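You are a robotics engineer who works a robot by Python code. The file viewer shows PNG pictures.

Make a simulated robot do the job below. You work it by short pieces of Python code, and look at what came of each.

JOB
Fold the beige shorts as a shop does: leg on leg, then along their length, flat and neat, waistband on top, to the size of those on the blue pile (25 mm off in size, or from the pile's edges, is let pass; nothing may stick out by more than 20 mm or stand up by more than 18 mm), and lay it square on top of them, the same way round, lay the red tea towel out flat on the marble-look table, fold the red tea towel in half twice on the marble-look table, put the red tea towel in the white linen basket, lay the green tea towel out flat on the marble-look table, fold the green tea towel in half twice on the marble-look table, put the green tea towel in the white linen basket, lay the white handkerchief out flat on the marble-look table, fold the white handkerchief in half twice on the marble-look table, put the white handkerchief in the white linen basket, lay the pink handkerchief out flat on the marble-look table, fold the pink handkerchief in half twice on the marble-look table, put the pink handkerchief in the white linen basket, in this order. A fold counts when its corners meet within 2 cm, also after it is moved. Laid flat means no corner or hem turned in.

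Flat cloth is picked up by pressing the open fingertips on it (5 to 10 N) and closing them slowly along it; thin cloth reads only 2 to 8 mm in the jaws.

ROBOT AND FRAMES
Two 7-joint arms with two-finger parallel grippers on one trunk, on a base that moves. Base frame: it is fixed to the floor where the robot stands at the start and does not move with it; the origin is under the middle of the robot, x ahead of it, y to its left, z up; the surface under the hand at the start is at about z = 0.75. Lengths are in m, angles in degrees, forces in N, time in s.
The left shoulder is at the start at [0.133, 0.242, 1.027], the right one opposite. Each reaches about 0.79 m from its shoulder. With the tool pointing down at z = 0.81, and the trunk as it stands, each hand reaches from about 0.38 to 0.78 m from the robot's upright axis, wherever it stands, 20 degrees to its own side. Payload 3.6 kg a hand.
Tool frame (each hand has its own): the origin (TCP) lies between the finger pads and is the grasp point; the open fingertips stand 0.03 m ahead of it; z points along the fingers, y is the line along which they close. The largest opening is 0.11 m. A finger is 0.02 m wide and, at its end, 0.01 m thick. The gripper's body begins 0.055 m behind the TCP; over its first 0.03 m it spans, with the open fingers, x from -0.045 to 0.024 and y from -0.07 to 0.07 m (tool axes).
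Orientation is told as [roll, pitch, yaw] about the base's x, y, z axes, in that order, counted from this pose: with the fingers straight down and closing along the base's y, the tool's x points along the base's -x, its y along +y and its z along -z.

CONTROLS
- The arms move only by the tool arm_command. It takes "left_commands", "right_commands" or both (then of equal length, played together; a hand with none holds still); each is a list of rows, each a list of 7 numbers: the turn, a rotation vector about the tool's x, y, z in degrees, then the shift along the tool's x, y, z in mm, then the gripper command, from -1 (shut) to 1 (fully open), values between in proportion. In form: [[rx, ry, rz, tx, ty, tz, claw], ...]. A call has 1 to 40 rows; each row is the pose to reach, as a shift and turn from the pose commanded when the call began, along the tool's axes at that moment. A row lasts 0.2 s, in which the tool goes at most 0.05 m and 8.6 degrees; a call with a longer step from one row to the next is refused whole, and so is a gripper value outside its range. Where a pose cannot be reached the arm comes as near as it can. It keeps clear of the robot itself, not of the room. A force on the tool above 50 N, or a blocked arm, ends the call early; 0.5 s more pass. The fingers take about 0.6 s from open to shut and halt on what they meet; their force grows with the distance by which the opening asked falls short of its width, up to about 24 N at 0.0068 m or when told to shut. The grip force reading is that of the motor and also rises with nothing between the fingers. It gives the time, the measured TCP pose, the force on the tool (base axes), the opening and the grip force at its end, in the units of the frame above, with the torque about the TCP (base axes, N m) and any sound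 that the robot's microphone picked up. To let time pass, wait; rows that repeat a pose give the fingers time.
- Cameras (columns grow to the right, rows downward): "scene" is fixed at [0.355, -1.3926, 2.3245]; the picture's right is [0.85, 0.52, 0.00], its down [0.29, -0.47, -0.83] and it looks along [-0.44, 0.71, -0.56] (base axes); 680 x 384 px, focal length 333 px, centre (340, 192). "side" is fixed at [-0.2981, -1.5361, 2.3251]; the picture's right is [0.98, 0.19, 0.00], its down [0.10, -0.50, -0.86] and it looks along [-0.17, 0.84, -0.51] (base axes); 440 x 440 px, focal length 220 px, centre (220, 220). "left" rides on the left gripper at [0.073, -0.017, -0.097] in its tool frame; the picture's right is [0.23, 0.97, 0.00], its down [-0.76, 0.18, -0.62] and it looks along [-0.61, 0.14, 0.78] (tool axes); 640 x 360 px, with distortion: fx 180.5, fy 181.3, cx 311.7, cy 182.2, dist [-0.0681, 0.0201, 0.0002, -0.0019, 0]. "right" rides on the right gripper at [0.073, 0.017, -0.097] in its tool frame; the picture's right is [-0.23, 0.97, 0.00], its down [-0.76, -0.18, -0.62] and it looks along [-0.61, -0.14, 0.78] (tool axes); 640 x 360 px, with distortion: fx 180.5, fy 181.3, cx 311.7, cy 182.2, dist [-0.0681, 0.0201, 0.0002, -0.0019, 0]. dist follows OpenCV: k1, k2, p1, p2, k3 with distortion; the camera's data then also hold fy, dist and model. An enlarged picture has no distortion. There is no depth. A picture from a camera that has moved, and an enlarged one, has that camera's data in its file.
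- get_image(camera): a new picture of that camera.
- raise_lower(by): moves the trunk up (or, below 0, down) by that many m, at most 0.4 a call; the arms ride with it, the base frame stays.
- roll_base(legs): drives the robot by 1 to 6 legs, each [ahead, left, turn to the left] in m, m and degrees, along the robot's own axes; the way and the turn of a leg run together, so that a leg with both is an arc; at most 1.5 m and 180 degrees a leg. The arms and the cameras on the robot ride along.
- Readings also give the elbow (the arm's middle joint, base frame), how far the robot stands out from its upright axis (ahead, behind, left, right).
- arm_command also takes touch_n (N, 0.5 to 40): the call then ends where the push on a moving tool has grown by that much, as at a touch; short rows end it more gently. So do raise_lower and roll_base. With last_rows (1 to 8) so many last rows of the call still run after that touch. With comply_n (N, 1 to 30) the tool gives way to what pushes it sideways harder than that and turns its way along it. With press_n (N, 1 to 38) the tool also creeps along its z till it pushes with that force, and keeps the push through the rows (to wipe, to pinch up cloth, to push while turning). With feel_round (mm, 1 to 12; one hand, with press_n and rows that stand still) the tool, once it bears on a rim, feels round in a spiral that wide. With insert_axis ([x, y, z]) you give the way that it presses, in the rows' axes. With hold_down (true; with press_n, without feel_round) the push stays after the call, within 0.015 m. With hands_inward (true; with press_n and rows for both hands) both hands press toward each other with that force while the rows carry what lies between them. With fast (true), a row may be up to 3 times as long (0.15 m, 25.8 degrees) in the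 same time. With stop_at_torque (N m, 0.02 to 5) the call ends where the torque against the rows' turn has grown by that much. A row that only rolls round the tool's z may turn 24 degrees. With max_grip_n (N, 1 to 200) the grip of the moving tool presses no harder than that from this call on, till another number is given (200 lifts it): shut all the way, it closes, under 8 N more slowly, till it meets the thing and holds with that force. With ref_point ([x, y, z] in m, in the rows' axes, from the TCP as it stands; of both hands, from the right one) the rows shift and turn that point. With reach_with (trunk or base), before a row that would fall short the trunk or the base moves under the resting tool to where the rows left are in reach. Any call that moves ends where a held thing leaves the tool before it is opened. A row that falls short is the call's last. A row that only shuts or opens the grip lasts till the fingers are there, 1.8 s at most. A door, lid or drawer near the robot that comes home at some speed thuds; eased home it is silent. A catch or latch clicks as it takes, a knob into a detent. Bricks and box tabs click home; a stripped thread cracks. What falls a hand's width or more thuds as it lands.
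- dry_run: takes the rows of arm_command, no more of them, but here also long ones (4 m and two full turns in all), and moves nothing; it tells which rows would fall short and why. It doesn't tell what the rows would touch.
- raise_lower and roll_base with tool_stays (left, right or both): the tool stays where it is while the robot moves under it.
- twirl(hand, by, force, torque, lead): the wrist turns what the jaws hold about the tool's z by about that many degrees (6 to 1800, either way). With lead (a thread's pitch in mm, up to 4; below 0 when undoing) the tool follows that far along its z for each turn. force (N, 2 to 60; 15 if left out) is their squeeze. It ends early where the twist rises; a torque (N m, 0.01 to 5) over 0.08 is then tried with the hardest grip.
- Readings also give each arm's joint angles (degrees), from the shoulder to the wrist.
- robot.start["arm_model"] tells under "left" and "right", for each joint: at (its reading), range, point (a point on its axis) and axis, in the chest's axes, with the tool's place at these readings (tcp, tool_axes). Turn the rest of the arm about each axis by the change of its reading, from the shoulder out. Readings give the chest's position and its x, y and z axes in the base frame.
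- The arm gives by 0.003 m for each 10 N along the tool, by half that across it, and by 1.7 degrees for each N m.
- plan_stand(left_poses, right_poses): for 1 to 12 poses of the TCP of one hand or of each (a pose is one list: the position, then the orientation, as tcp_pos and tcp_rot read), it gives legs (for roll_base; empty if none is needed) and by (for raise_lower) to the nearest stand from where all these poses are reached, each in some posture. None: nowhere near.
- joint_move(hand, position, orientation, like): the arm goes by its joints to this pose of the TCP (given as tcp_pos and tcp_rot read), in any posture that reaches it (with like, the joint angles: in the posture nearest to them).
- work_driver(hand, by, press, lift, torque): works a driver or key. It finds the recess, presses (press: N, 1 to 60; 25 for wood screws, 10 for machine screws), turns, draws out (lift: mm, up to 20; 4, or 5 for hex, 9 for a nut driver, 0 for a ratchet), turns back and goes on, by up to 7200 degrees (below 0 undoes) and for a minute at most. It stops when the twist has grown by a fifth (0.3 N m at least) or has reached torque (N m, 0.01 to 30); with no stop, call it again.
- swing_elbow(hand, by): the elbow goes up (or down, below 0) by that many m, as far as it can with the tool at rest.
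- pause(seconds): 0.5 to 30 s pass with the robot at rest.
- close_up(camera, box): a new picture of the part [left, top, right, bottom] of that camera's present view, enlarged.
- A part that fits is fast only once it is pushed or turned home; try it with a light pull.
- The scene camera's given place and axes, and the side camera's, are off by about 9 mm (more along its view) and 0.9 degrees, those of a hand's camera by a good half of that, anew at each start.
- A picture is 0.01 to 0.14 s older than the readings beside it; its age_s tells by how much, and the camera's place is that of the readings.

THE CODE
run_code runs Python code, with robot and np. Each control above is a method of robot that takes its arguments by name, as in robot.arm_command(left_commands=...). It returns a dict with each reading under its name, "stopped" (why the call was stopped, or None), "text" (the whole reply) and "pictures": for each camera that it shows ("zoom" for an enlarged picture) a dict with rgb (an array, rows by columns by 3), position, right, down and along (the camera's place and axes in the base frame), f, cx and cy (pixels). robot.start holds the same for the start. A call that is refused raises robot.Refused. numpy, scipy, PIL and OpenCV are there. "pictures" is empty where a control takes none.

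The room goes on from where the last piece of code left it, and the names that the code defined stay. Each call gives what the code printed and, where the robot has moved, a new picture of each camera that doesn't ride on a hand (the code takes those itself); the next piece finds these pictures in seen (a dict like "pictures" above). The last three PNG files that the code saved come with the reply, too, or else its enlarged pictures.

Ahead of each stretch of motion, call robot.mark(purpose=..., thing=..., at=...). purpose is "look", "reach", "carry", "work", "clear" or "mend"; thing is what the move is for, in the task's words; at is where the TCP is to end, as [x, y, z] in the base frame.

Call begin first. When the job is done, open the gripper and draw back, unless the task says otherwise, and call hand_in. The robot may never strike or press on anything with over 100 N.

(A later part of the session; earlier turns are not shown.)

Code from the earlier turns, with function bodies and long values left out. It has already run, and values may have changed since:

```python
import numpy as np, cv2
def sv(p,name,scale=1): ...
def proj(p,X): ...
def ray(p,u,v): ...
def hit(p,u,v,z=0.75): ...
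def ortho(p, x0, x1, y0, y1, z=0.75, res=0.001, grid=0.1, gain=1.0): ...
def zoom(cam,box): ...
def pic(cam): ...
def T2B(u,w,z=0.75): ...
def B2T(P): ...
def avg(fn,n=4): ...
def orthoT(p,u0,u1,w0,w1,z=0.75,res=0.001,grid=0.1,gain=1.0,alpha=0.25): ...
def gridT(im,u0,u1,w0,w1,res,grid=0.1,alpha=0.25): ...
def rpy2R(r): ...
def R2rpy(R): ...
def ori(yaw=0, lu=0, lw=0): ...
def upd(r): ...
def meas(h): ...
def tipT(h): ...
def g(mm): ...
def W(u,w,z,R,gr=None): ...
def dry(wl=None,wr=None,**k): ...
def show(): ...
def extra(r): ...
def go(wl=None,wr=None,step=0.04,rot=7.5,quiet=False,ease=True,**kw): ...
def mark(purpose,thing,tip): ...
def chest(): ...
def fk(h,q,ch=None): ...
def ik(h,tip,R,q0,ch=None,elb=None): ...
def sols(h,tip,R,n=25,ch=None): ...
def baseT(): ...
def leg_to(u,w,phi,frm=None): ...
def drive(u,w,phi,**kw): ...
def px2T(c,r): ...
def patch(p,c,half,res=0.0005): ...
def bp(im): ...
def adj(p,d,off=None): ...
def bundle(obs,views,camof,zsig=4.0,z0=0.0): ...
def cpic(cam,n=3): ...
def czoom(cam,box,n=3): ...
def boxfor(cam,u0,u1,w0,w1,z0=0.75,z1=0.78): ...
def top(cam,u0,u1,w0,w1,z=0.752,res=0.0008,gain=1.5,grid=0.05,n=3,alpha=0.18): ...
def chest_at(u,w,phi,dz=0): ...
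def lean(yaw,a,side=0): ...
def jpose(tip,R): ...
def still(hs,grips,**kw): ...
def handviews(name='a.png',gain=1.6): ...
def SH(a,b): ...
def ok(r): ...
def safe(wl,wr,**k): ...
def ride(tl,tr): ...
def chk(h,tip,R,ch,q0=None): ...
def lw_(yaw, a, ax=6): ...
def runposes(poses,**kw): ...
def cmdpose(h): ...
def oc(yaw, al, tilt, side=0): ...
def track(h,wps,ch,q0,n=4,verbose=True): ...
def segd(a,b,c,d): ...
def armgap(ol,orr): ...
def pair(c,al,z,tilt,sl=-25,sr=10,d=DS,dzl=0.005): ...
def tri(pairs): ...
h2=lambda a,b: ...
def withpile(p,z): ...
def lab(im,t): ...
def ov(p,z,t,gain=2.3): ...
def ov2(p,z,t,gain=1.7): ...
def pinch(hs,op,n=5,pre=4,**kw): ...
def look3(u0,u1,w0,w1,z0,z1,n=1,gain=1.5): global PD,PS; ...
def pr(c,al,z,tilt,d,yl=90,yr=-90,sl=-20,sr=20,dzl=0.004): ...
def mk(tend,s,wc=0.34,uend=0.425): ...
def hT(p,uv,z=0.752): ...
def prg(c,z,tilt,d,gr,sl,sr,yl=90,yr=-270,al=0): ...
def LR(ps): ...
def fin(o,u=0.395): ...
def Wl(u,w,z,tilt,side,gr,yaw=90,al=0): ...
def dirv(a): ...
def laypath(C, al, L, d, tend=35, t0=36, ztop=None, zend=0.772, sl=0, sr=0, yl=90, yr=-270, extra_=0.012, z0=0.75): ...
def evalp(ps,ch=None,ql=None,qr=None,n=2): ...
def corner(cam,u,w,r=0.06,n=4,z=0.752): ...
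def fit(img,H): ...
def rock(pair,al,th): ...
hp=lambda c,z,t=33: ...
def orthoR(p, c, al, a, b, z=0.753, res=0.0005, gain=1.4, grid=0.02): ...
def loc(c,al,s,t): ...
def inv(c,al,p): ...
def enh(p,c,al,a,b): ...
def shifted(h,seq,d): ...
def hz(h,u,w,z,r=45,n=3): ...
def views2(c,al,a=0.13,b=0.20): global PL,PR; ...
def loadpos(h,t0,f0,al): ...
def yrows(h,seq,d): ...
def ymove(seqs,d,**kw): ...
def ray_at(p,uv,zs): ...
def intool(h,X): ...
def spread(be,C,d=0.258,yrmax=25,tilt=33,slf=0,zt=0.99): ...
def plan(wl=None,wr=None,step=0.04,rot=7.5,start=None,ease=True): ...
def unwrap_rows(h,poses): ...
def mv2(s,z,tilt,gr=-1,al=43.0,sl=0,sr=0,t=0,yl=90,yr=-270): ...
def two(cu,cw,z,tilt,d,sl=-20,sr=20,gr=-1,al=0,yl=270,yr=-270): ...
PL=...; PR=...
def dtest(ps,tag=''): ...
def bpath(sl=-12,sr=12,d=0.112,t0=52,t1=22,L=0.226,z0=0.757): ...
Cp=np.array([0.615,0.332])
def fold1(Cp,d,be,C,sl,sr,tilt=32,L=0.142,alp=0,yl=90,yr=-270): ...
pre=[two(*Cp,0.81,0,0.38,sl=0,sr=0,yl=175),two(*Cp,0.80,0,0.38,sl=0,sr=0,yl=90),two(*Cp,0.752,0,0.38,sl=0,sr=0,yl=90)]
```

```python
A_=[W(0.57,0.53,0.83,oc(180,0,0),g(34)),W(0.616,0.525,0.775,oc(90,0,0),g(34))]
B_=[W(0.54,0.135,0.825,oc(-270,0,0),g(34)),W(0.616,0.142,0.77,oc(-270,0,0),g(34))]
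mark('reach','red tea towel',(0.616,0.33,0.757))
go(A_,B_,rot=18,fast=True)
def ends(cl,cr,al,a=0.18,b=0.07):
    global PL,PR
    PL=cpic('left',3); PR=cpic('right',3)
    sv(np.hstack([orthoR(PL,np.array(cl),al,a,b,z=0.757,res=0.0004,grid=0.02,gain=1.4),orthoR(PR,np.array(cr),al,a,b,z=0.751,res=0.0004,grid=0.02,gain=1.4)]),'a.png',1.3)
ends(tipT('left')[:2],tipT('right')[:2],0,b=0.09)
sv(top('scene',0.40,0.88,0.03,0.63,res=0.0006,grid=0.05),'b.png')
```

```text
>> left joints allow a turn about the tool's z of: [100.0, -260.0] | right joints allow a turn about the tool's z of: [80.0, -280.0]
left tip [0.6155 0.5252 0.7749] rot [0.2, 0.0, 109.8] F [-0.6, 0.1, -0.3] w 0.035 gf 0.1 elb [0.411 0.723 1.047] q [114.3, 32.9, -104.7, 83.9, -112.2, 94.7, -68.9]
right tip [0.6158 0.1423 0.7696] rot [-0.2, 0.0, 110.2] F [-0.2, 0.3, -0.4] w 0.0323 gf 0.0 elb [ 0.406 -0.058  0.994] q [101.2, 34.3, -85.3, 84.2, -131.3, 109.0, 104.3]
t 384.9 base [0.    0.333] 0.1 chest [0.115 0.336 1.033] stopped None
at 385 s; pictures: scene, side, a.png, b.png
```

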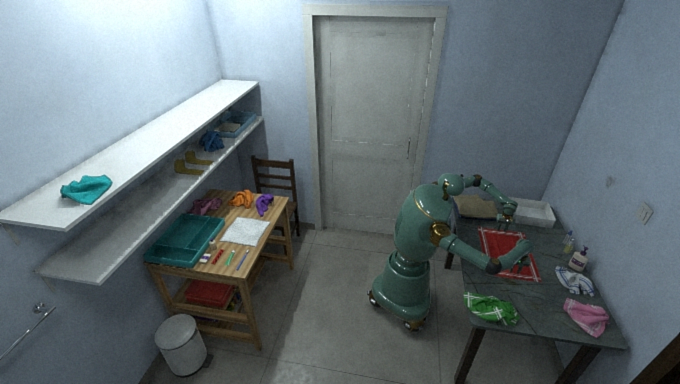

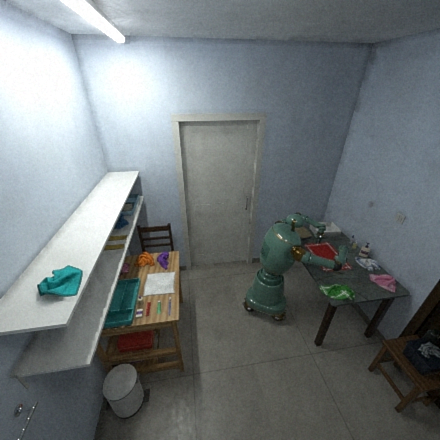

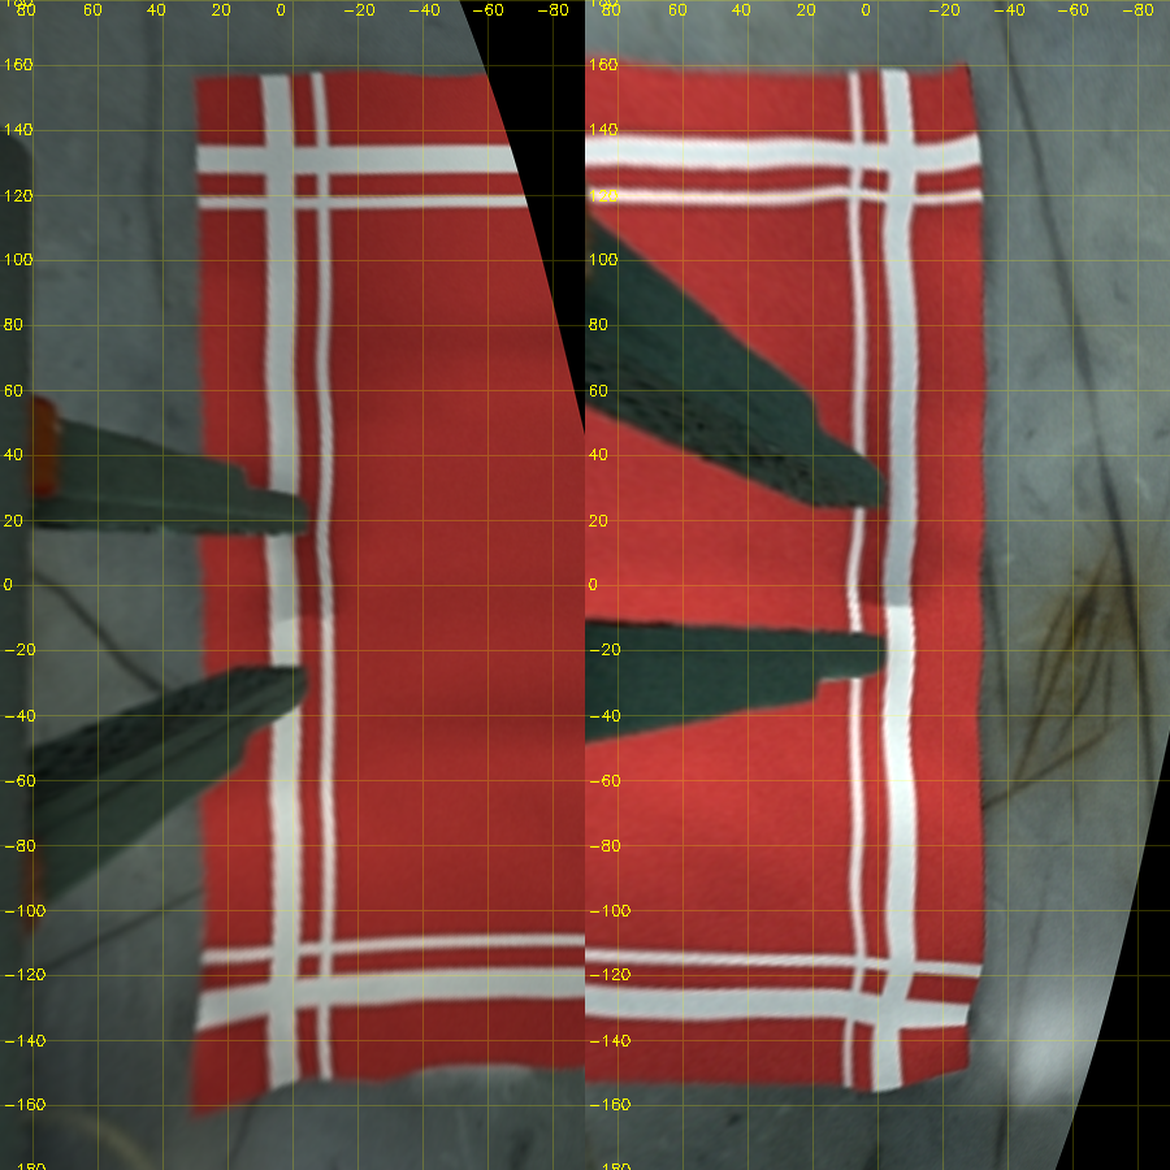

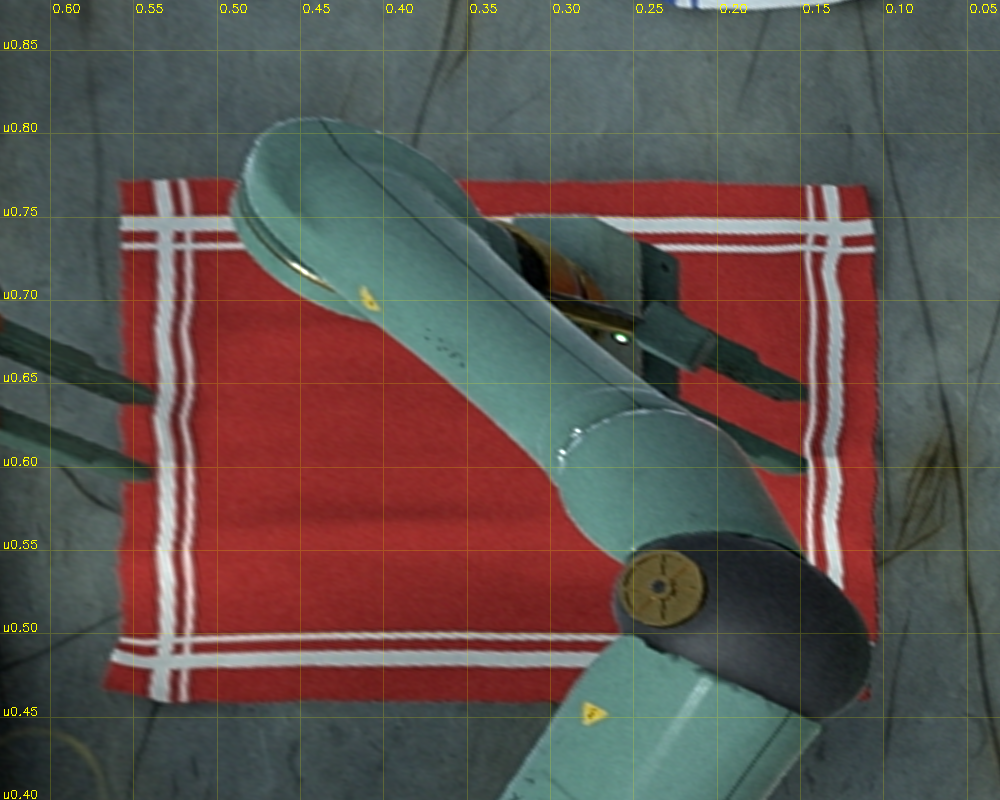

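```python
TL0=np.array([0.6155+0.0085,0.523,0.758]); TR0=np.array([0.6158+0.003,0.1423,0.753])
mark('work','red tea towel',(0.62,0.33,0.757))
go([W(*TL0,oc(90,0,0),g(34))],[W(*TR0,oc(-270,0,0),g(34))],step=0.012,quiet=True)
r=pinch(['left','right'],34,5,pre=3); show()
TL0=tipT('left').copy(); TR0=tipT('right').copy()
go([W(TL0[0],TL0[1]+0.001,0.79,oc(90,0,0),-1)],[W(TR0[0],TR0[1]-0.001,0.785,oc(-270,0,0),-1)],step=0.02)
ends(TL0[:2],TR0[:2],0,b=0.09)
```

```text
>> left joints allow a turn about the tool's z of: [100.0, -260.0] | right joints allow a turn about the tool's z of: [80.0, -280.0]
  >> left_mean force: [-1.22, -0.14, 4.69] | right_mean force: [-0.52, -0.32, 4.56] | left joints allow a turn about the tool's z of: [100.0, -260.0] | right joints allow a turn about the tool's z of: [80.0, -280.0]
left tip [0.6236 0.5223 0.7559] rot [-0.5, 0.1, 109.8] F [-1.2, -0.1, 3.7] w 0.0034 gf 4.4 elb [0.415 0.716 1.036] q [111.8, 31.5, -104.7, 81.2, -113.0, 92.2, -68.7]
right tip [0.6183 0.1421 0.7496] rot [0.0, 0.1, 109.7] F [-0.7, -0.9, 6.8] w 0.0022 gf 23.9 elb [ 0.406 -0.053  0.983] q [98.9, 33.3, -85.5, 82.0, -131.9, 106.9, 104.7]
t 392.6 base [0.    0.333] 0.1 chest [0.114 0.336 1.033] stopped None
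  >> left joints allow a turn about the tool's z of: [100.0, -260.0] | right joints allow a turn about the tool's z of: [80.0, -280.0]
left tip [0.6238 0.5232 0.7884] rot [0.5, -0.2, 110.3] F [-0.5, -0.5, -0.4] w 0.0027 gf 2.4 elb [0.414 0.716 1.054] q [115.7, 31.3, -104.8, 81.0, -111.3, 96.7, -70.9]
right tip [0.6183 0.1408 0.7837] rot [0.1, 0.0, 110.2] F [-0.1, 0.5, -0.7] w 0.0022 gf 24.3 elb [ 0.407 -0.058  1.003] q [103.0, 34.1, -85.5, 83.3, -130.6, 110.7, 102.8]
t 393.7 base [0.    0.333] 0.1 chest [0.115 0.336 1.033] stopped None
at 394 s; pictures: scene, side, a.png
```

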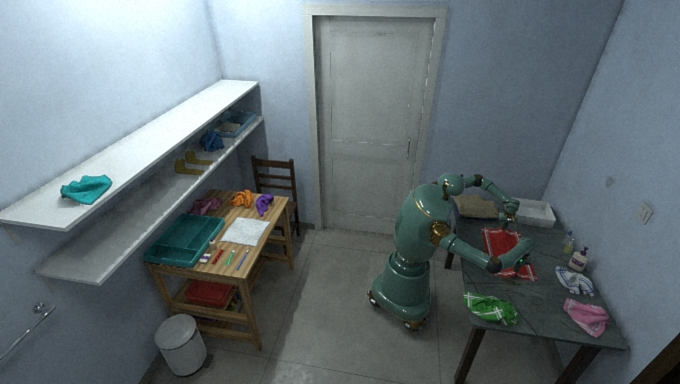

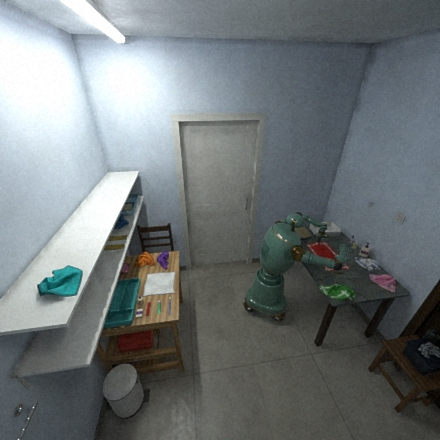

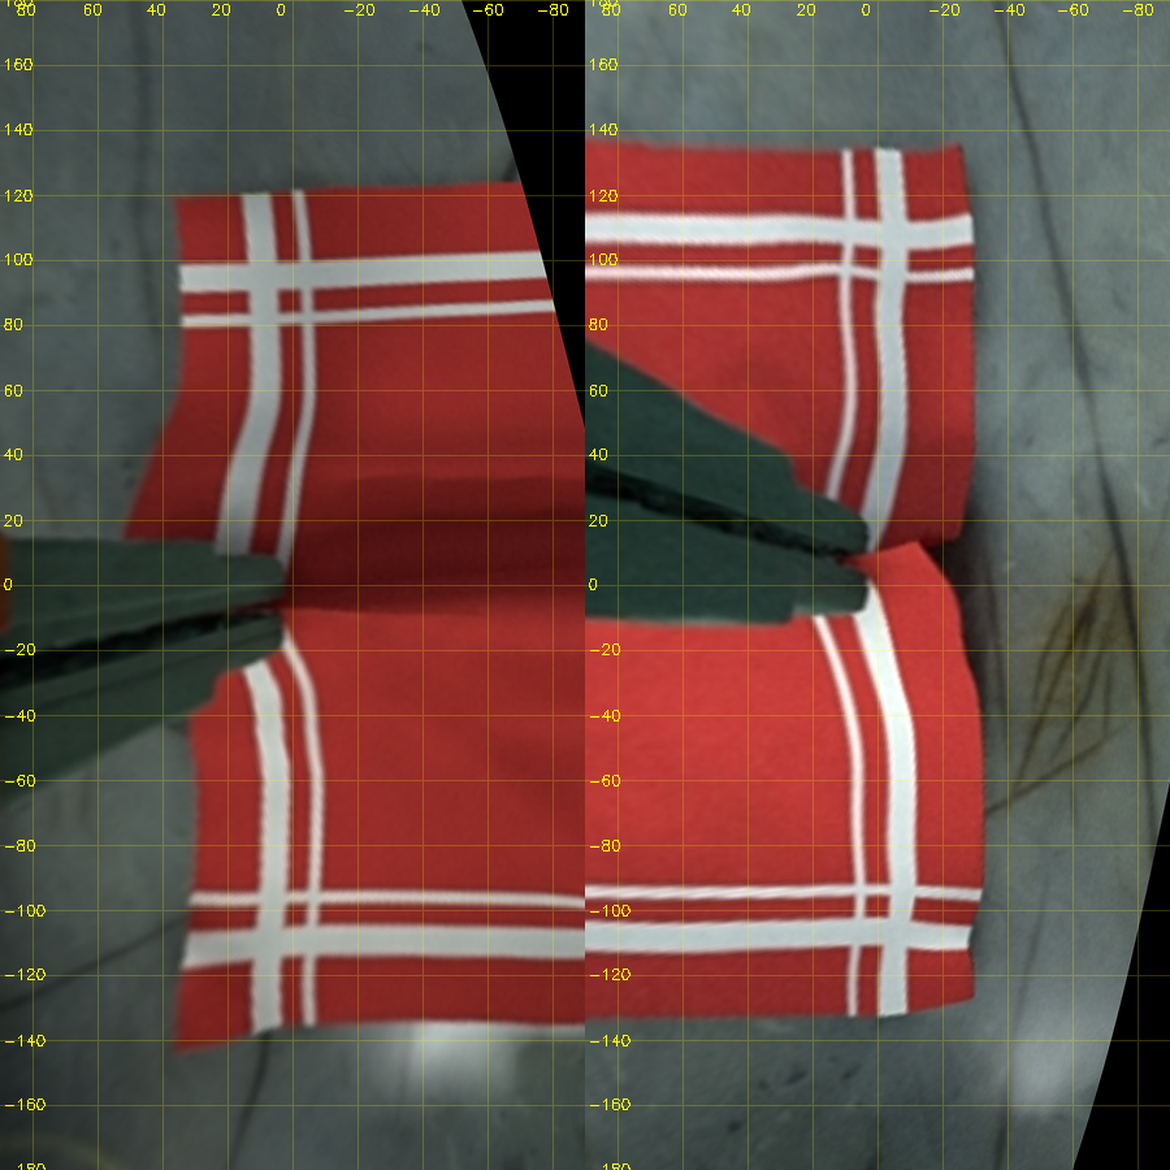

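```python
Cp=(TL0[:2]+TR0[:2])/2; d1=np.linalg.norm(TL0[:2]-TR0[:2]); C=np.array([0.69,0.39]); be=40
up,lay=fold1(Cp,d1+0.001,be,C,-6,0,tilt=32,L=0.141,alp=-0.8)
r=dry(*LR(up[1:]+lay))
if ok(r):
    mark('work','red tea towel',(*(C-dirv(be)*0.16),0.768))
    go(*LR(up[1:]),step=0.03)
    look3(0.50,0.90,0.15,0.62,0.75,0.93)
    PL=cpic('left',1); PR=cpic('right',1)
    sv(np.clip(np.vstack([PL['rgb'],PR['rgb']])*1.4,0,255),'c.png',1.5)
```

```text
dry 16 rows: every row is in reach
  >> left joints allow a turn about the tool's z of: [190.0, -190.0] | right joints allow a turn about the tool's z of: [120.0, -230.0]
left tip [0.5663 0.5377 0.9146] rot [-38.3, 5.0, 146.2] F [-0.4, 0.4, -1.4] w 0.0027 gf 2.8 elb [0.374 0.745 1.137] q [135.1, 37.5, -107.5, 123.3, -146.2, 114.3, -6.2]
right tip [0.8136 0.2429 0.911 ] rot [-37.9, -0.1, 150.1] F [-0.6, 0.1, -0.7] w 0.0022 gf 24.2 elb [0.444 0.054 1.031] q [107.4, 12.2, -69.1, 40.8, -119.3, 77.5, 53.5]
t 396.6 base [0.    0.333] 0.1 chest [0.115 0.336 1.033] stopped None
at 398 s; pictures: scene, side, a.png, b.png, c.png
```

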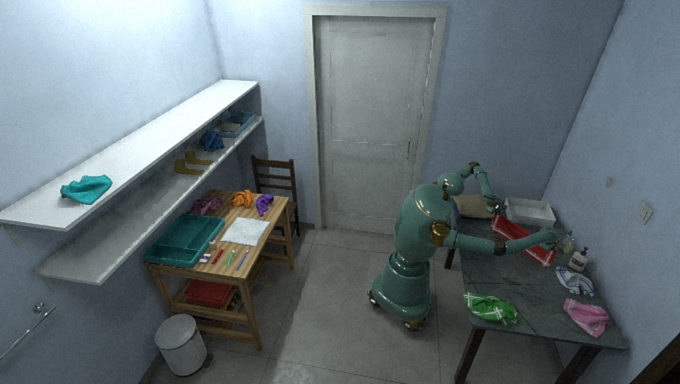

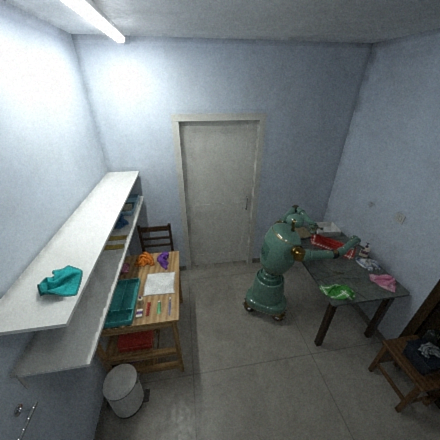

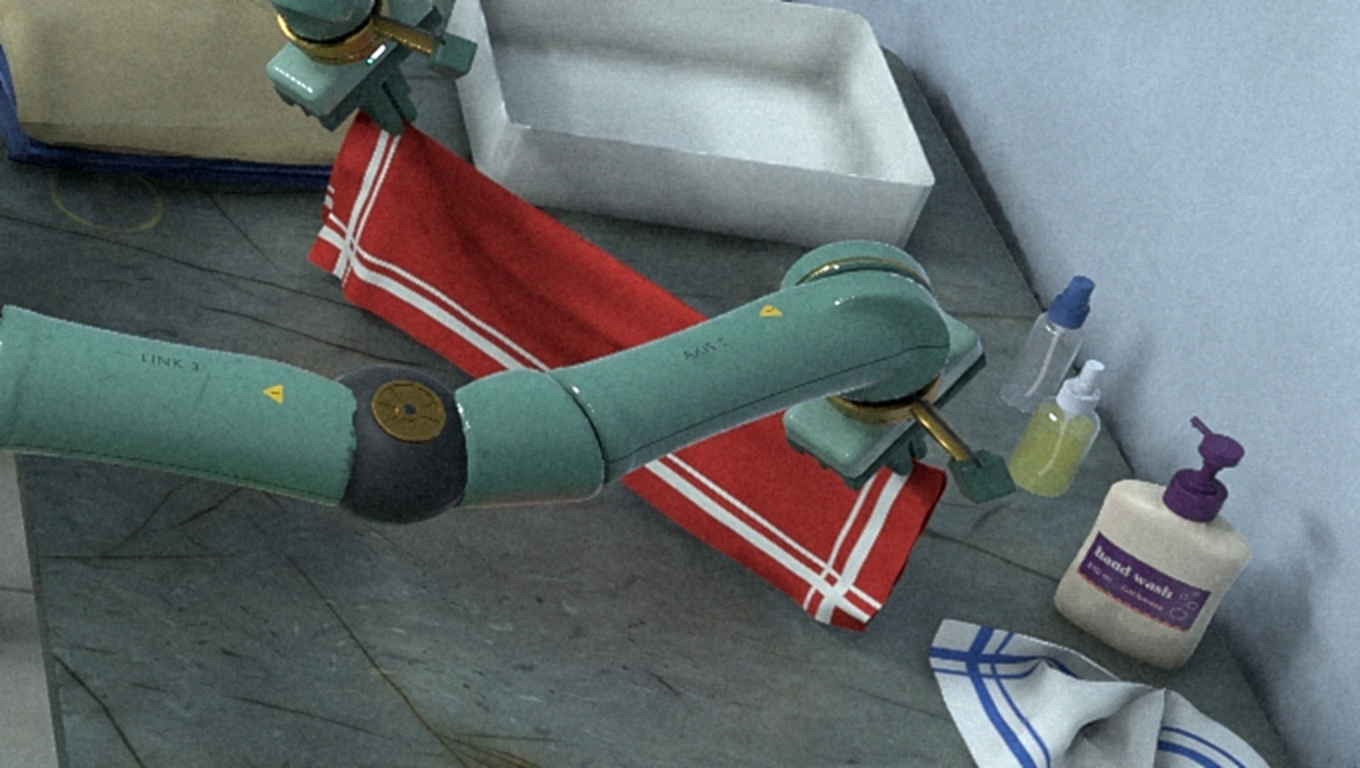

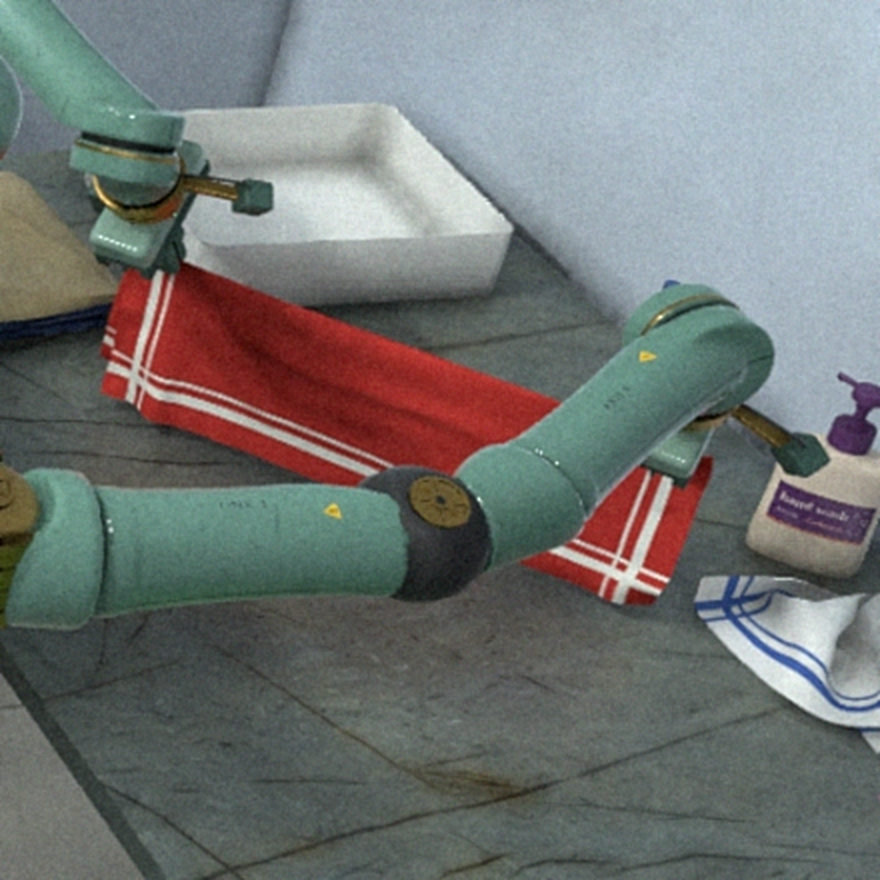

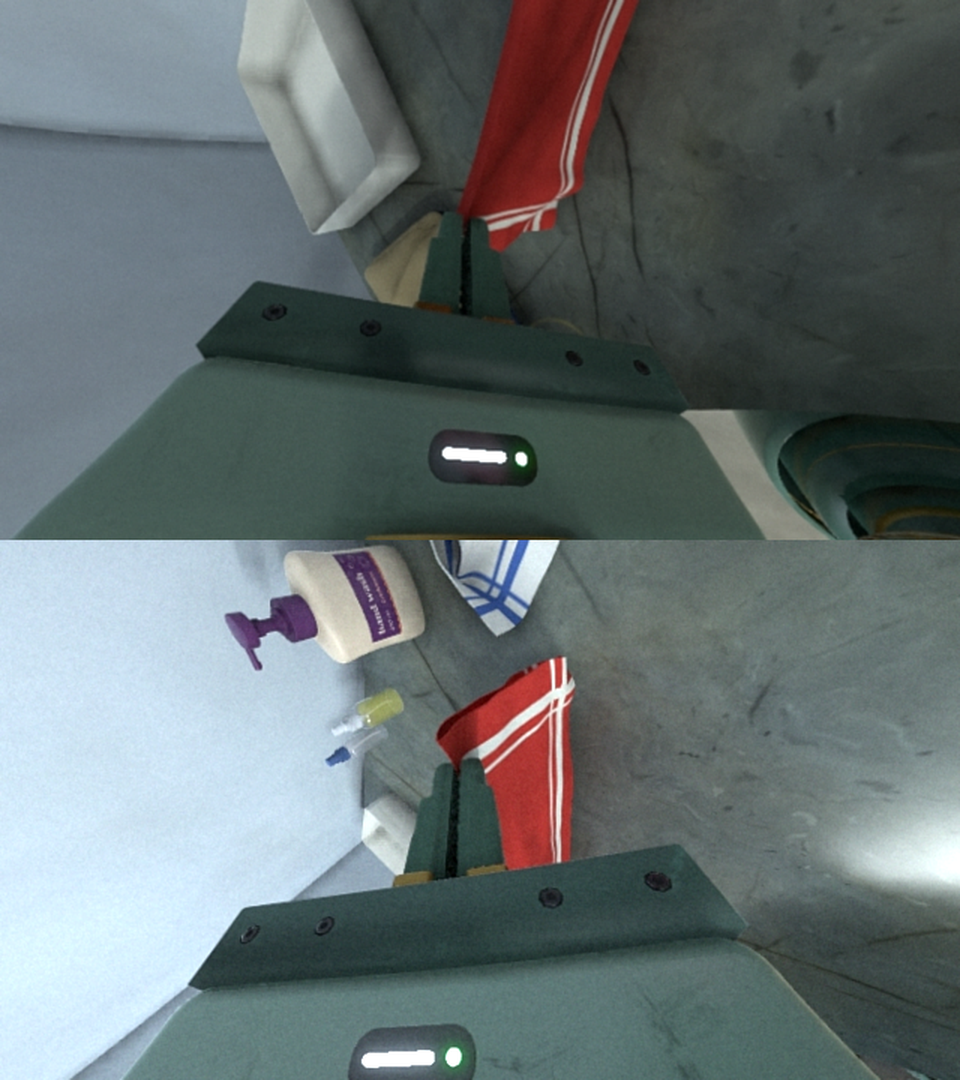

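```python
go(*LR(lay),step=0.022)
def ends2(al,s0=0.07,a=0.11,b=0.08):
    global PL,PR
    PL=cpic('left',3); PR=cpic('right',3)
    cl=tipT('left')[:2]+dirv(al)*s0; cr=tipT('right')[:2]+dirv(al)*s0
    sv(np.hstack([orthoR(PL,cl,al,a,b,z=0.757,res=0.0003,grid=0.02,gain=1.4),orthoR(PR,cr,al,a,b,z=0.751,res=0.0003,grid=0.02,gain=1.4)]),'a.png',1.2)
ends2(be)
c=(tipT('left')+tipT('right'))[:2]/2+dirv(be)*0.07
ps=czoom('scene',boxfor('scene',c[0]-0.24,c[0]+0.24,c[1]-0.25,c[1]+0.25),3); sv(orthoR(ps,c,be,0.13,0.26),'c.png',1.3)
```

```text
>> left joints allow a turn about the tool's z of: [250.0, -150.0] | right joints allow a turn about the tool's z of: [120.0, -250.0]
left tip [0.4451 0.4333 0.7718] rot [-29.2, 5.2, 147.0] F [-0.8, 0.5, -0.8] w 0.0027 gf 2.7 elb [0.438 0.633 1.076] q [119.9, 15.3, -113.4, 132.4, -149.5, 112.6, 30.5]
right tip [0.6906 0.1412 0.7674] rot [-29.0, -0.1, 149.8] F [0.2, 0.5, -0.4] w 0.0022 gf 24.2 elb [ 0.372 -0.095  0.954] q [89.6, 42.2, -73.1, 85.7, -125.9, 75.2, 70.3]
t 400.8 base [0.    0.333] 0.1 chest [0.116 0.336 1.033] stopped None
at 401 s; pictures: scene, side, a.png, c.png
```

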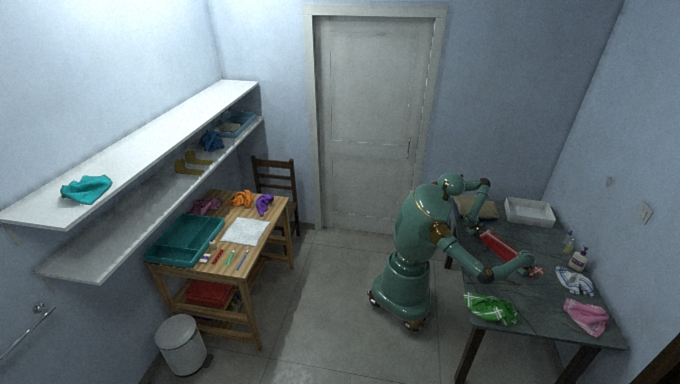

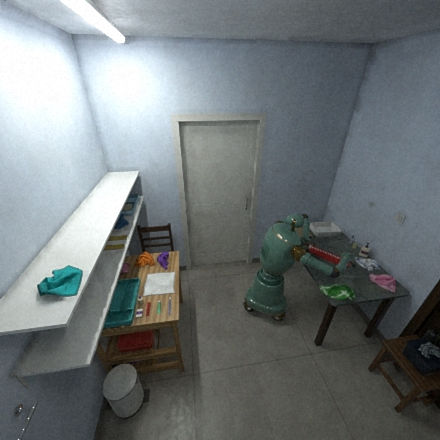

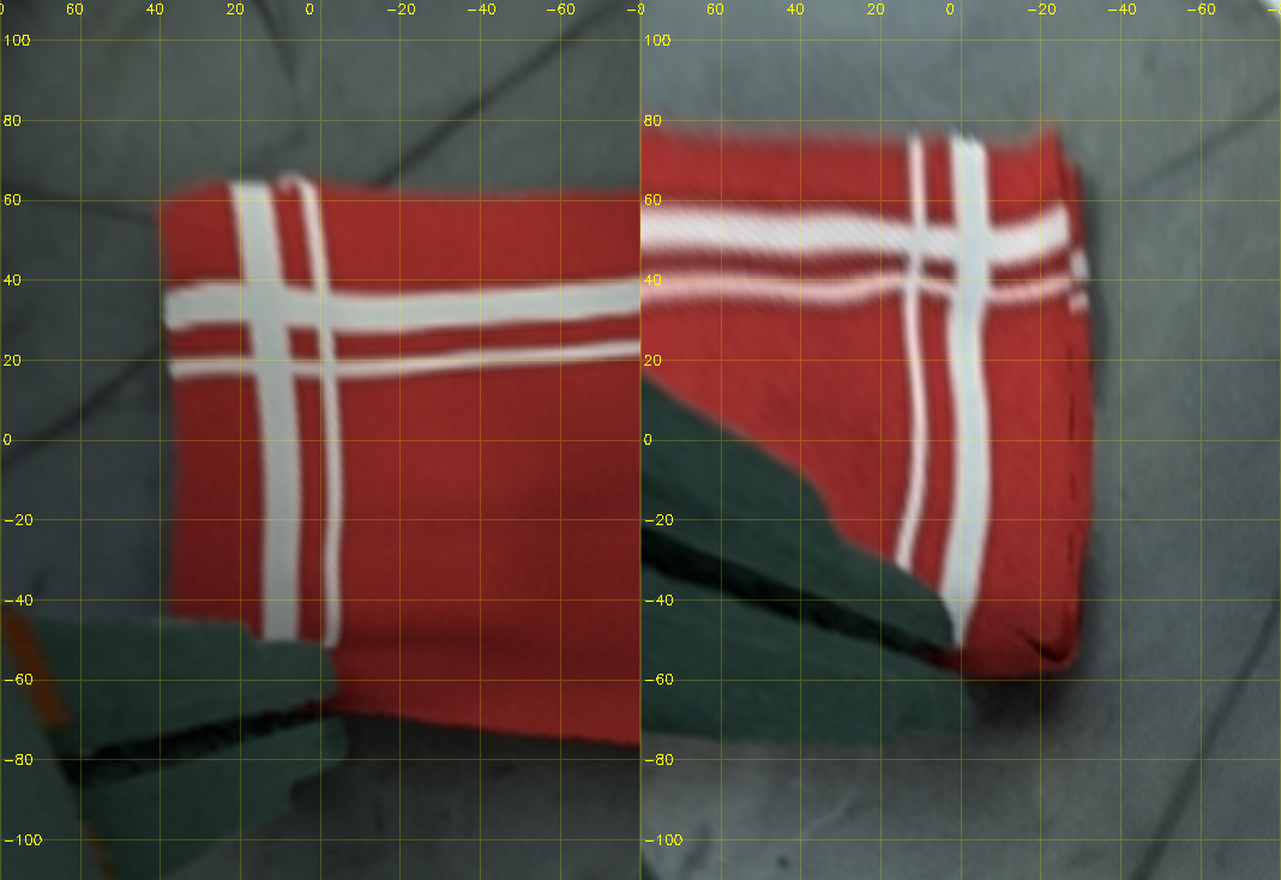

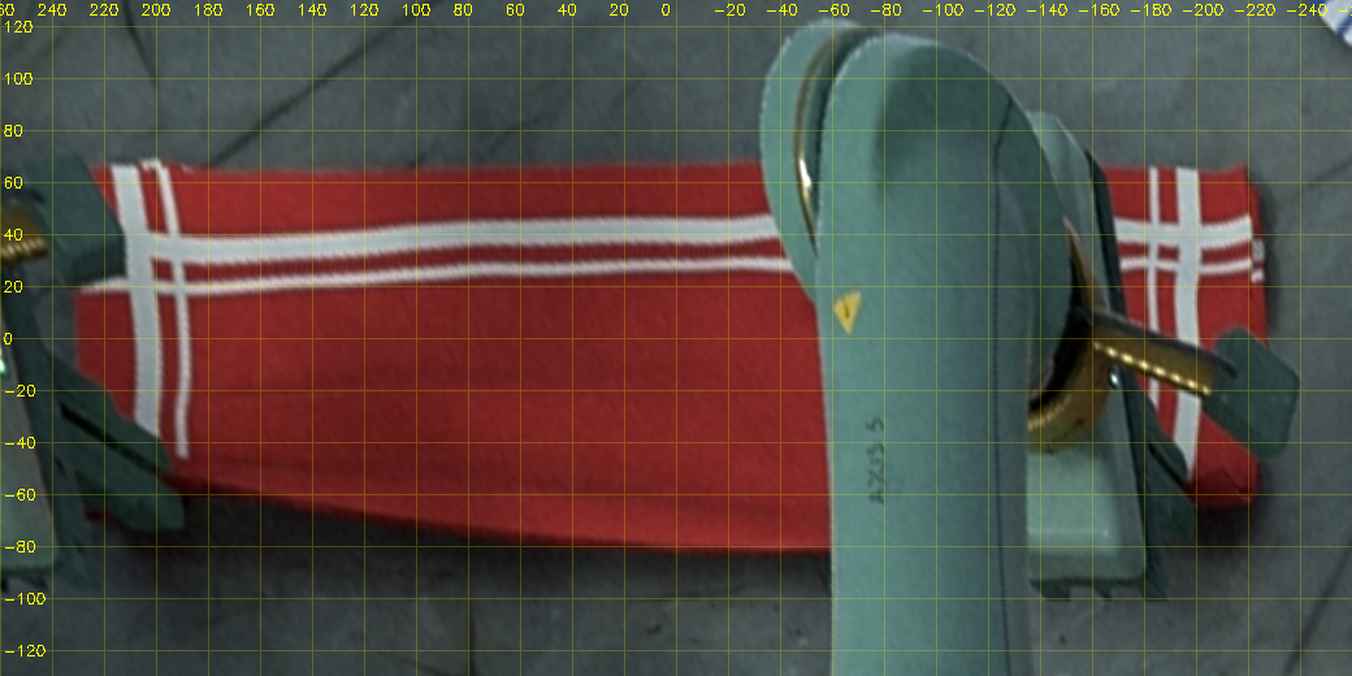

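```python
e=dirv(be); Ce=C-e*0.160; k=dict(al=be,yl=90)
rel=[two(*(Ce-e*0.012),0.765,22,d1,sl=-4,sr=0,gr=g(20),**k),two(*(Ce-e*0.034),0.768,12,d1,sl=-2,sr=0,gr=g(20),**k),two(*(Ce-e*0.03),0.815,6,d1-0.02,sl=0,sr=0,gr=g(28),**k)]
S=loc(c,be,-10,2); al2=-50
A_,B_=LR(rel)
a_,b_=two(*S,0.80,0,0.116,sl=-4,sr=4,gr=g(44),al=al2)
A_+=[W(0.55,0.44,0.84,oc(175,0,0),g(40)),W(0.635,0.395,0.825,oc(210,0,0),g(44)),a_]
B_+=[W(0.62,0.17,0.84,oc(-275,0,0),g(40)),W(0.575,0.245,0.82,oc(-310,0,0),g(44)),b_]
r=dry(A_,B_,rot=12); print(evalp(list(zip(A_,B_))))
if ok(r):
    mark('clear','red tea towel',(*(Ce-e*0.03),0.815))
    still(['left','right'],[g(20)]*2)
    go(A_[:3],B_[:3],step=0.022,quiet=True)
    mark('reach','red tea towel',(*S,0.757))
    go(A_[3:],B_[3:],rot=12,fast=True)
    PL=cpic('left',3); PR=cpic('right',3)
    sv(np.hstack([orthoR(PL,S,al2,0.26,0.12,z=0.758,res=0.0005,grid=0.02),orthoR(PR,S,al2,0.26,0.12,z=0.752,res=0.0005,grid=0.02)]),'a.png',1.1)
    ps=czoom('scene',boxfor('scene',S[0]-0.24,S[0]+0.24,S[1]-0.25,S[1]+0.25),3); sv(orthoR(ps,S,al2,0.26,0.12),'c.png',1.1)
```

```text
dry 12 rows: every row is in reach
 l e0.000/0 marg [52, 25, 36, 12, 17, 52, 122] minelbz 1.02 r e0.000/0 marg [62, 40, 61, 53, 11, 37, 9] minelbz 0.95 gap 0.130
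  >> left_mean force: [-0.72, 0.29, -0.9] | right_mean force: [0.1, 0.35, -0.29] | left joints allow a turn about the tool's z of: [250.0, -150.0] | right joints allow a turn about the tool's z of: [120.0, -250.0]
  >> left joints allow a turn about the tool's z of: [190.0, -180.0] | right joints allow a turn about the tool's z of: [130.0, -230.0]
  >> left joints allow a turn about the tool's z of: [220.0, -130.0] | right joints allow a turn about the tool's z of: [10.0, -360.0]
left tip [0.6572 0.3663 0.8035] rot [-0.1, -4.3, -119.9] F [-0.5, -0.1, -0.3] w 0.0449 gf 0.0 elb [0.447 0.562 1.024] q [108.0, 2.6, -89.4, 48.2, -122.1, 110.1, 50.2]
right tip [0.5683 0.2908 0.801 ] rot [0.0, -4.4, 59.8] F [0.2, 0.1, -0.5] w 0.0426 gf 0.1 elb [0.433 0.022 0.968] q [95.9, 18.2, -74.2, 91.6, -145.9, 121.4, 168.5]
t 405.8 base [0.    0.333] 0.1 chest [0.116 0.336 1.033] stopped None
at 406 s; pictures: scene, side, a.png, c.png
```

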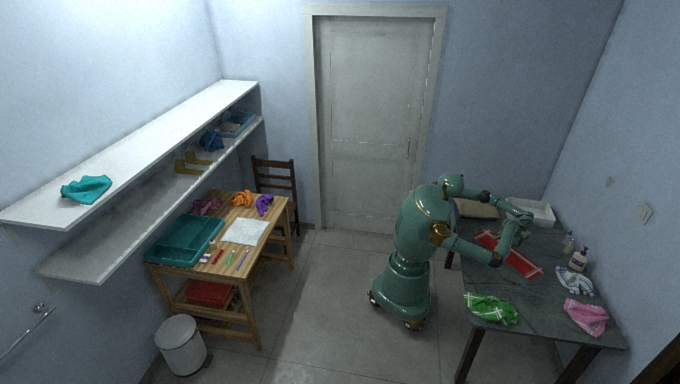

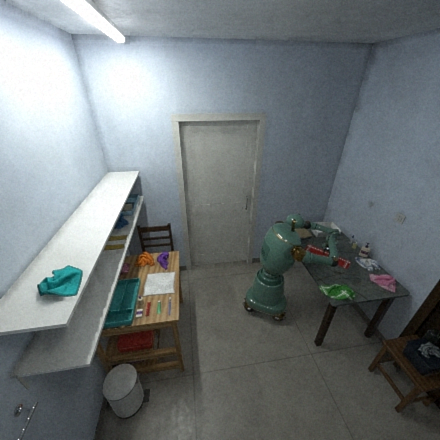

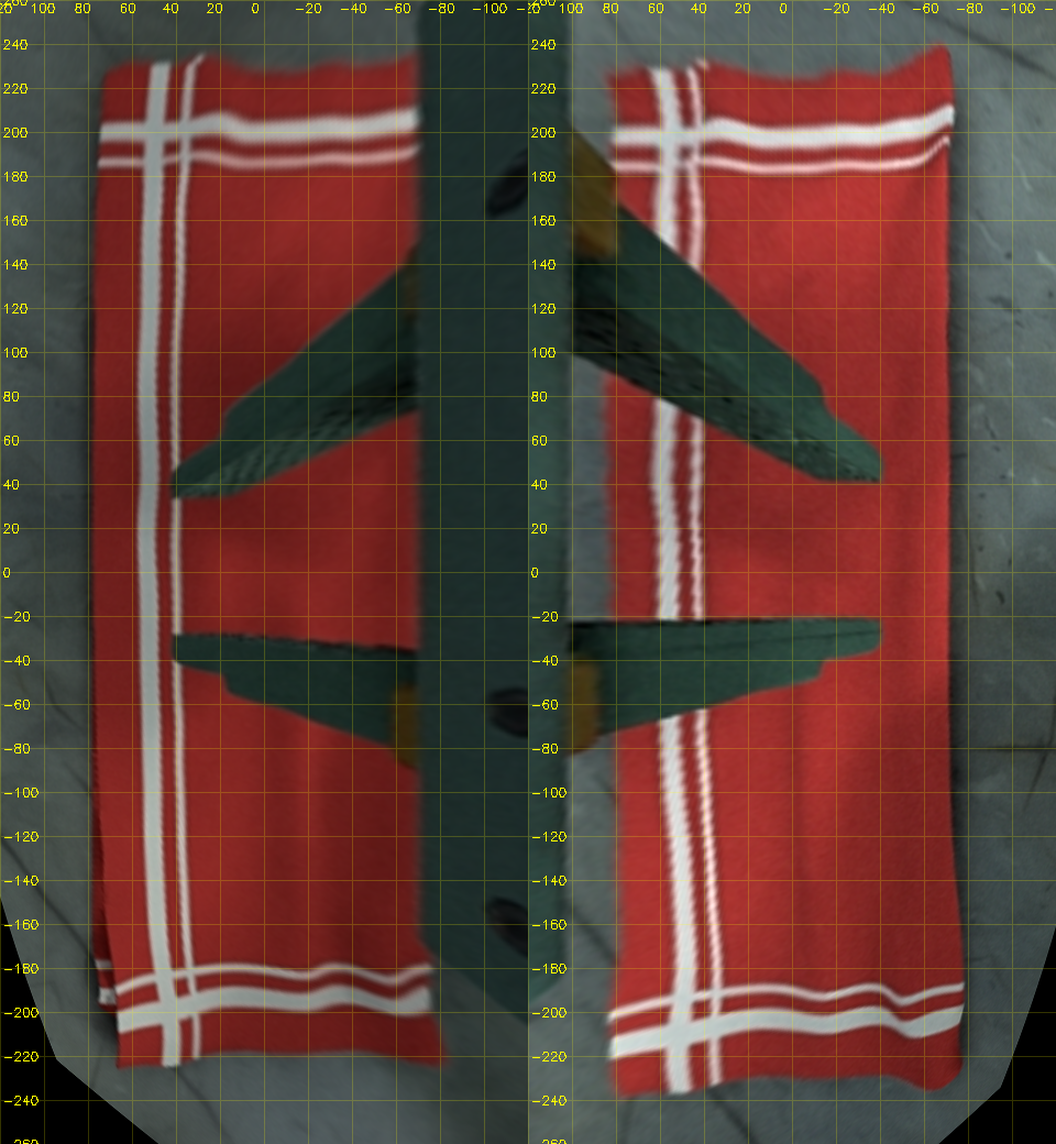

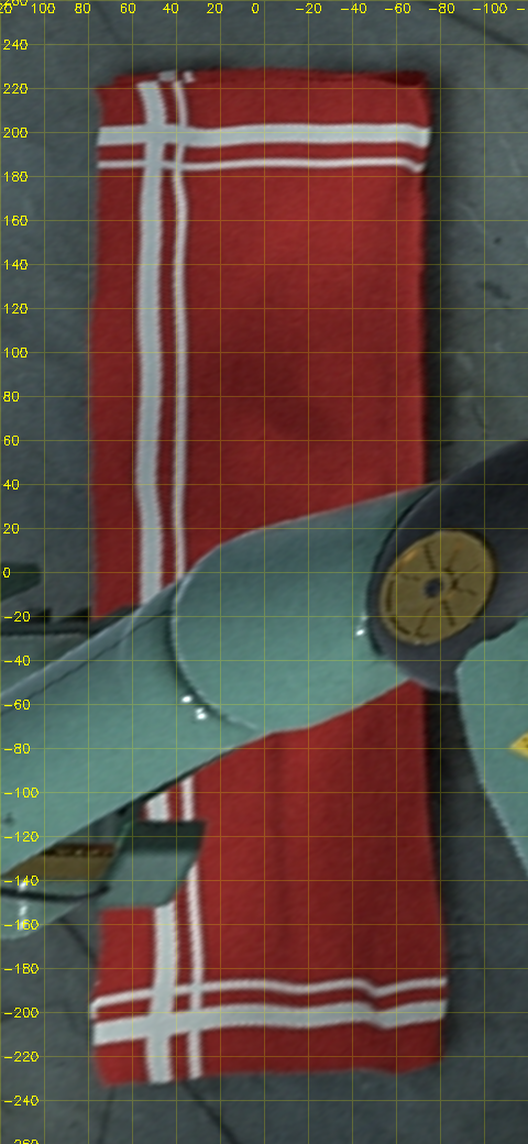

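```python
e2=dirv(al2); n2=dirv(al2+90)
tl=tipT('left')[:2]+e2*0.008-n2*0.003; tr=tipT('right')[:2]-e2*0.001+n2*0.002
RLp=oc(270,al2,0,-3); RRp=oc(-270,al2,0,3)
go([W(*tl,0.761,RLp,g(46))],[W(*tr,0.756,RRp,g(46))],step=0.018)
def mid2(al,a=0.25,b=0.10,S=None):
    global PL,PR
    PL=cpic('left',3); PR=cpic('right',3); n=dirv(al+90)
    sv(np.hstack([orthoR(PL,tipT('left')[:2]-n*0.04,al,a,b,z=0.7585,res=0.0004,grid=0.02),orthoR(PR,tipT('right')[:2]+n*0.04,al,a,b,z=0.7525,res=0.0004,grid=0.02)]),'a.png',1.0)
mid2(al2)
```

```text
>> left joints allow a turn about the tool's z of: [220.0, -130.0] | right joints allow a turn about the tool's z of: [10.0, -360.0]
left tip [0.6598 0.3571 0.7607] rot [0.1, -2.9, -119.8] F [-0.7, 0.1, -0.2] w 0.0449 gf 0.0 elb [0.445 0.549 1.   ] q [103.7, 0.2, -90.0, 45.5, -123.6, 104.9, 52.4]
right tip [0.5687 0.2923 0.7551] rot [0.2, -2.9, 60.2] F [0.1, 0.2, -0.6] w 0.0455 gf 0.0 elb [0.428 0.029 0.943] q [91.4, 17.1, -75.9, 88.8, -147.5, 117.6, 168.4]
t 407.1 base [0.    0.333] 0.1 chest [0.115 0.336 1.033] stopped None
at 407 s; pictures: scene, side, a.png
```

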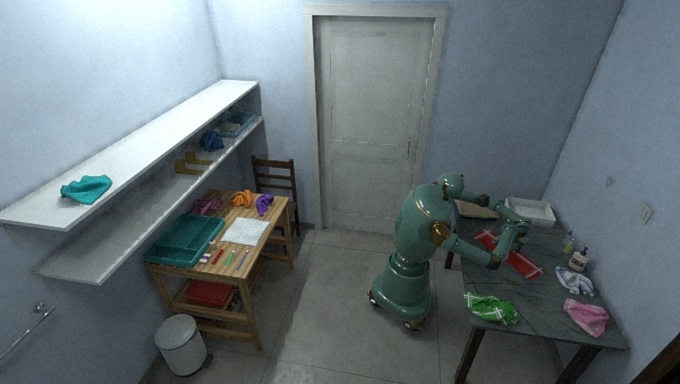

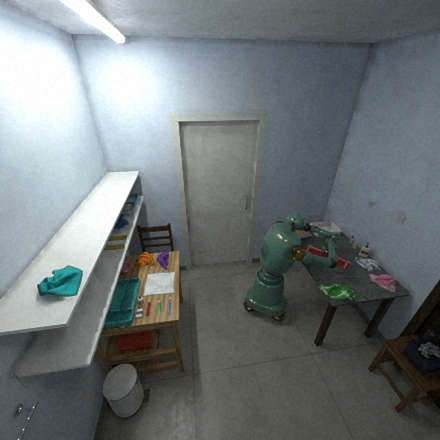

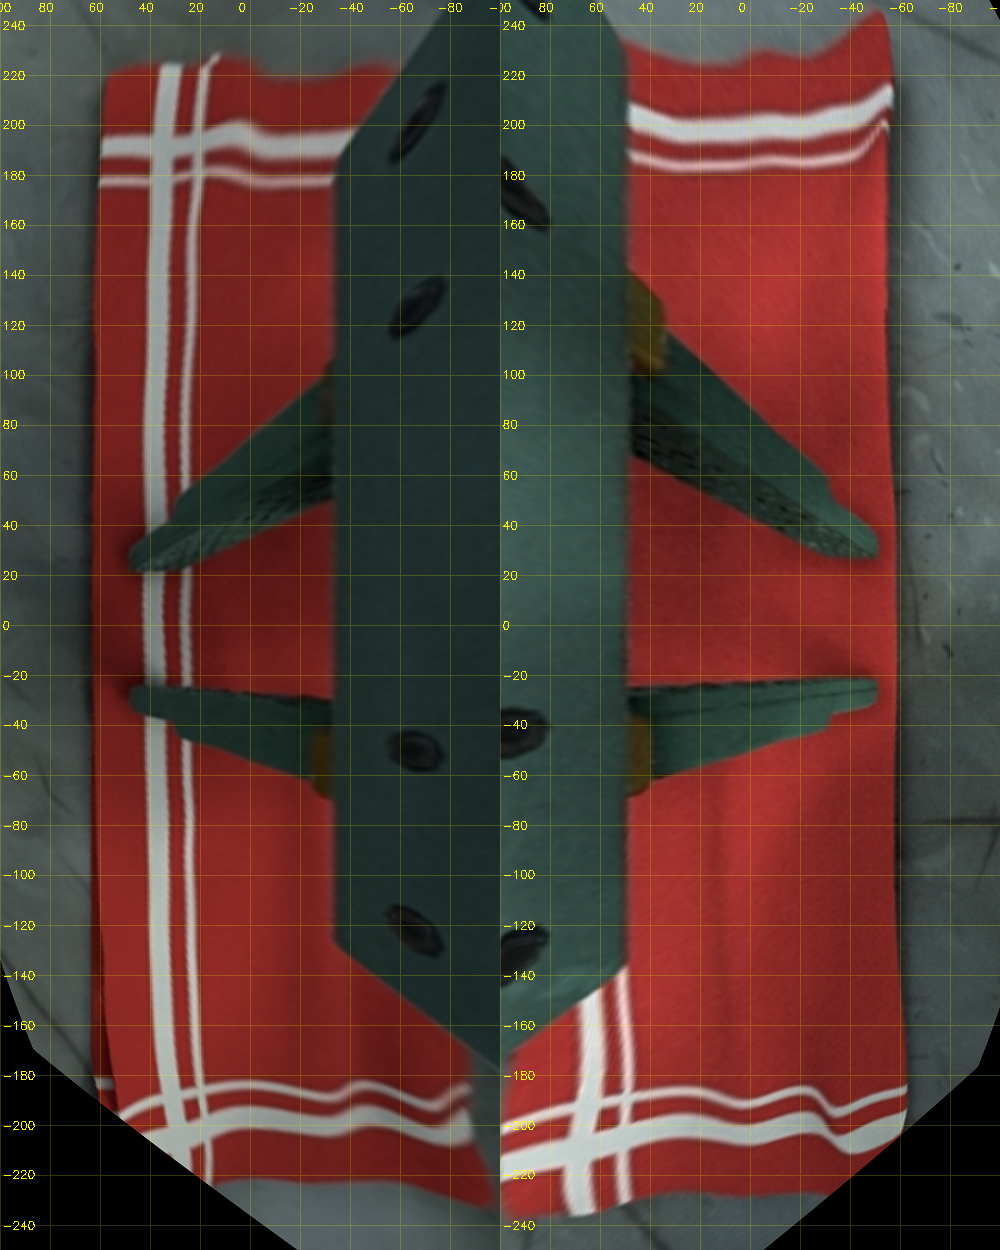

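```python
mark('work','red tea towel',(*S,0.757))
tl=tipT('left')[:2]+e2*0.002; tr=tipT('right')[:2]
go([W(*tl,0.758,RLp,g(46))],[W(*tr,0.753,RRp,g(46))],quiet=True)
gs=[g(46)]*3+[g(x) for x in (39,32,25,19,13)]+[-1]
r=still(['left','right'],gs,press_n=6); show()
mid2(al2)
ZL=czoom('left',[230,70,400,166],2); ZR=czoom('right',[230,80,400,176],2)
sv(np.clip(np.vstack([ZL['rgb'],ZR['rgb']])*1.7,0,255),'b.png',1.5)
```

```text
>> left joints allow a turn about the tool's z of: [220.0, -130.0] | right joints allow a turn about the tool's z of: [10.0, -360.0]
  >> left_mean force: [-1.44, 0.05, 5.82] | right_mean force: [0.78, 0.61, 5.7] | left joints allow a turn about the tool's z of: [220.0, -130.0] | right joints allow a turn about the tool's z of: [10.0, -360.0]
left tip [0.6612 0.356  0.7573] rot [0.3, -2.9, -120.1] F [-0.8, 0.8, 6.5] w 0.0063 gf 8.5 elb [0.444 0.545 0.998] q [103.3, -0.6, -90.1, 43.9, -123.4, 104.2, 51.7]
right tip [0.5688 0.293  0.7502] rot [-0.2, -3.5, 60.2] F [1.3, 1.0, 5.9] w 0.0043 gf 24.1 elb [0.427 0.029 0.939] q [90.6, 17.2, -76.0, 89.0, -148.2, 116.6, 169.1]
t 415.4 base [0.    0.333] 0.1 chest [0.115 0.336 1.033] stopped None
at 415 s; pictures: scene, side, a.png, b.png
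```

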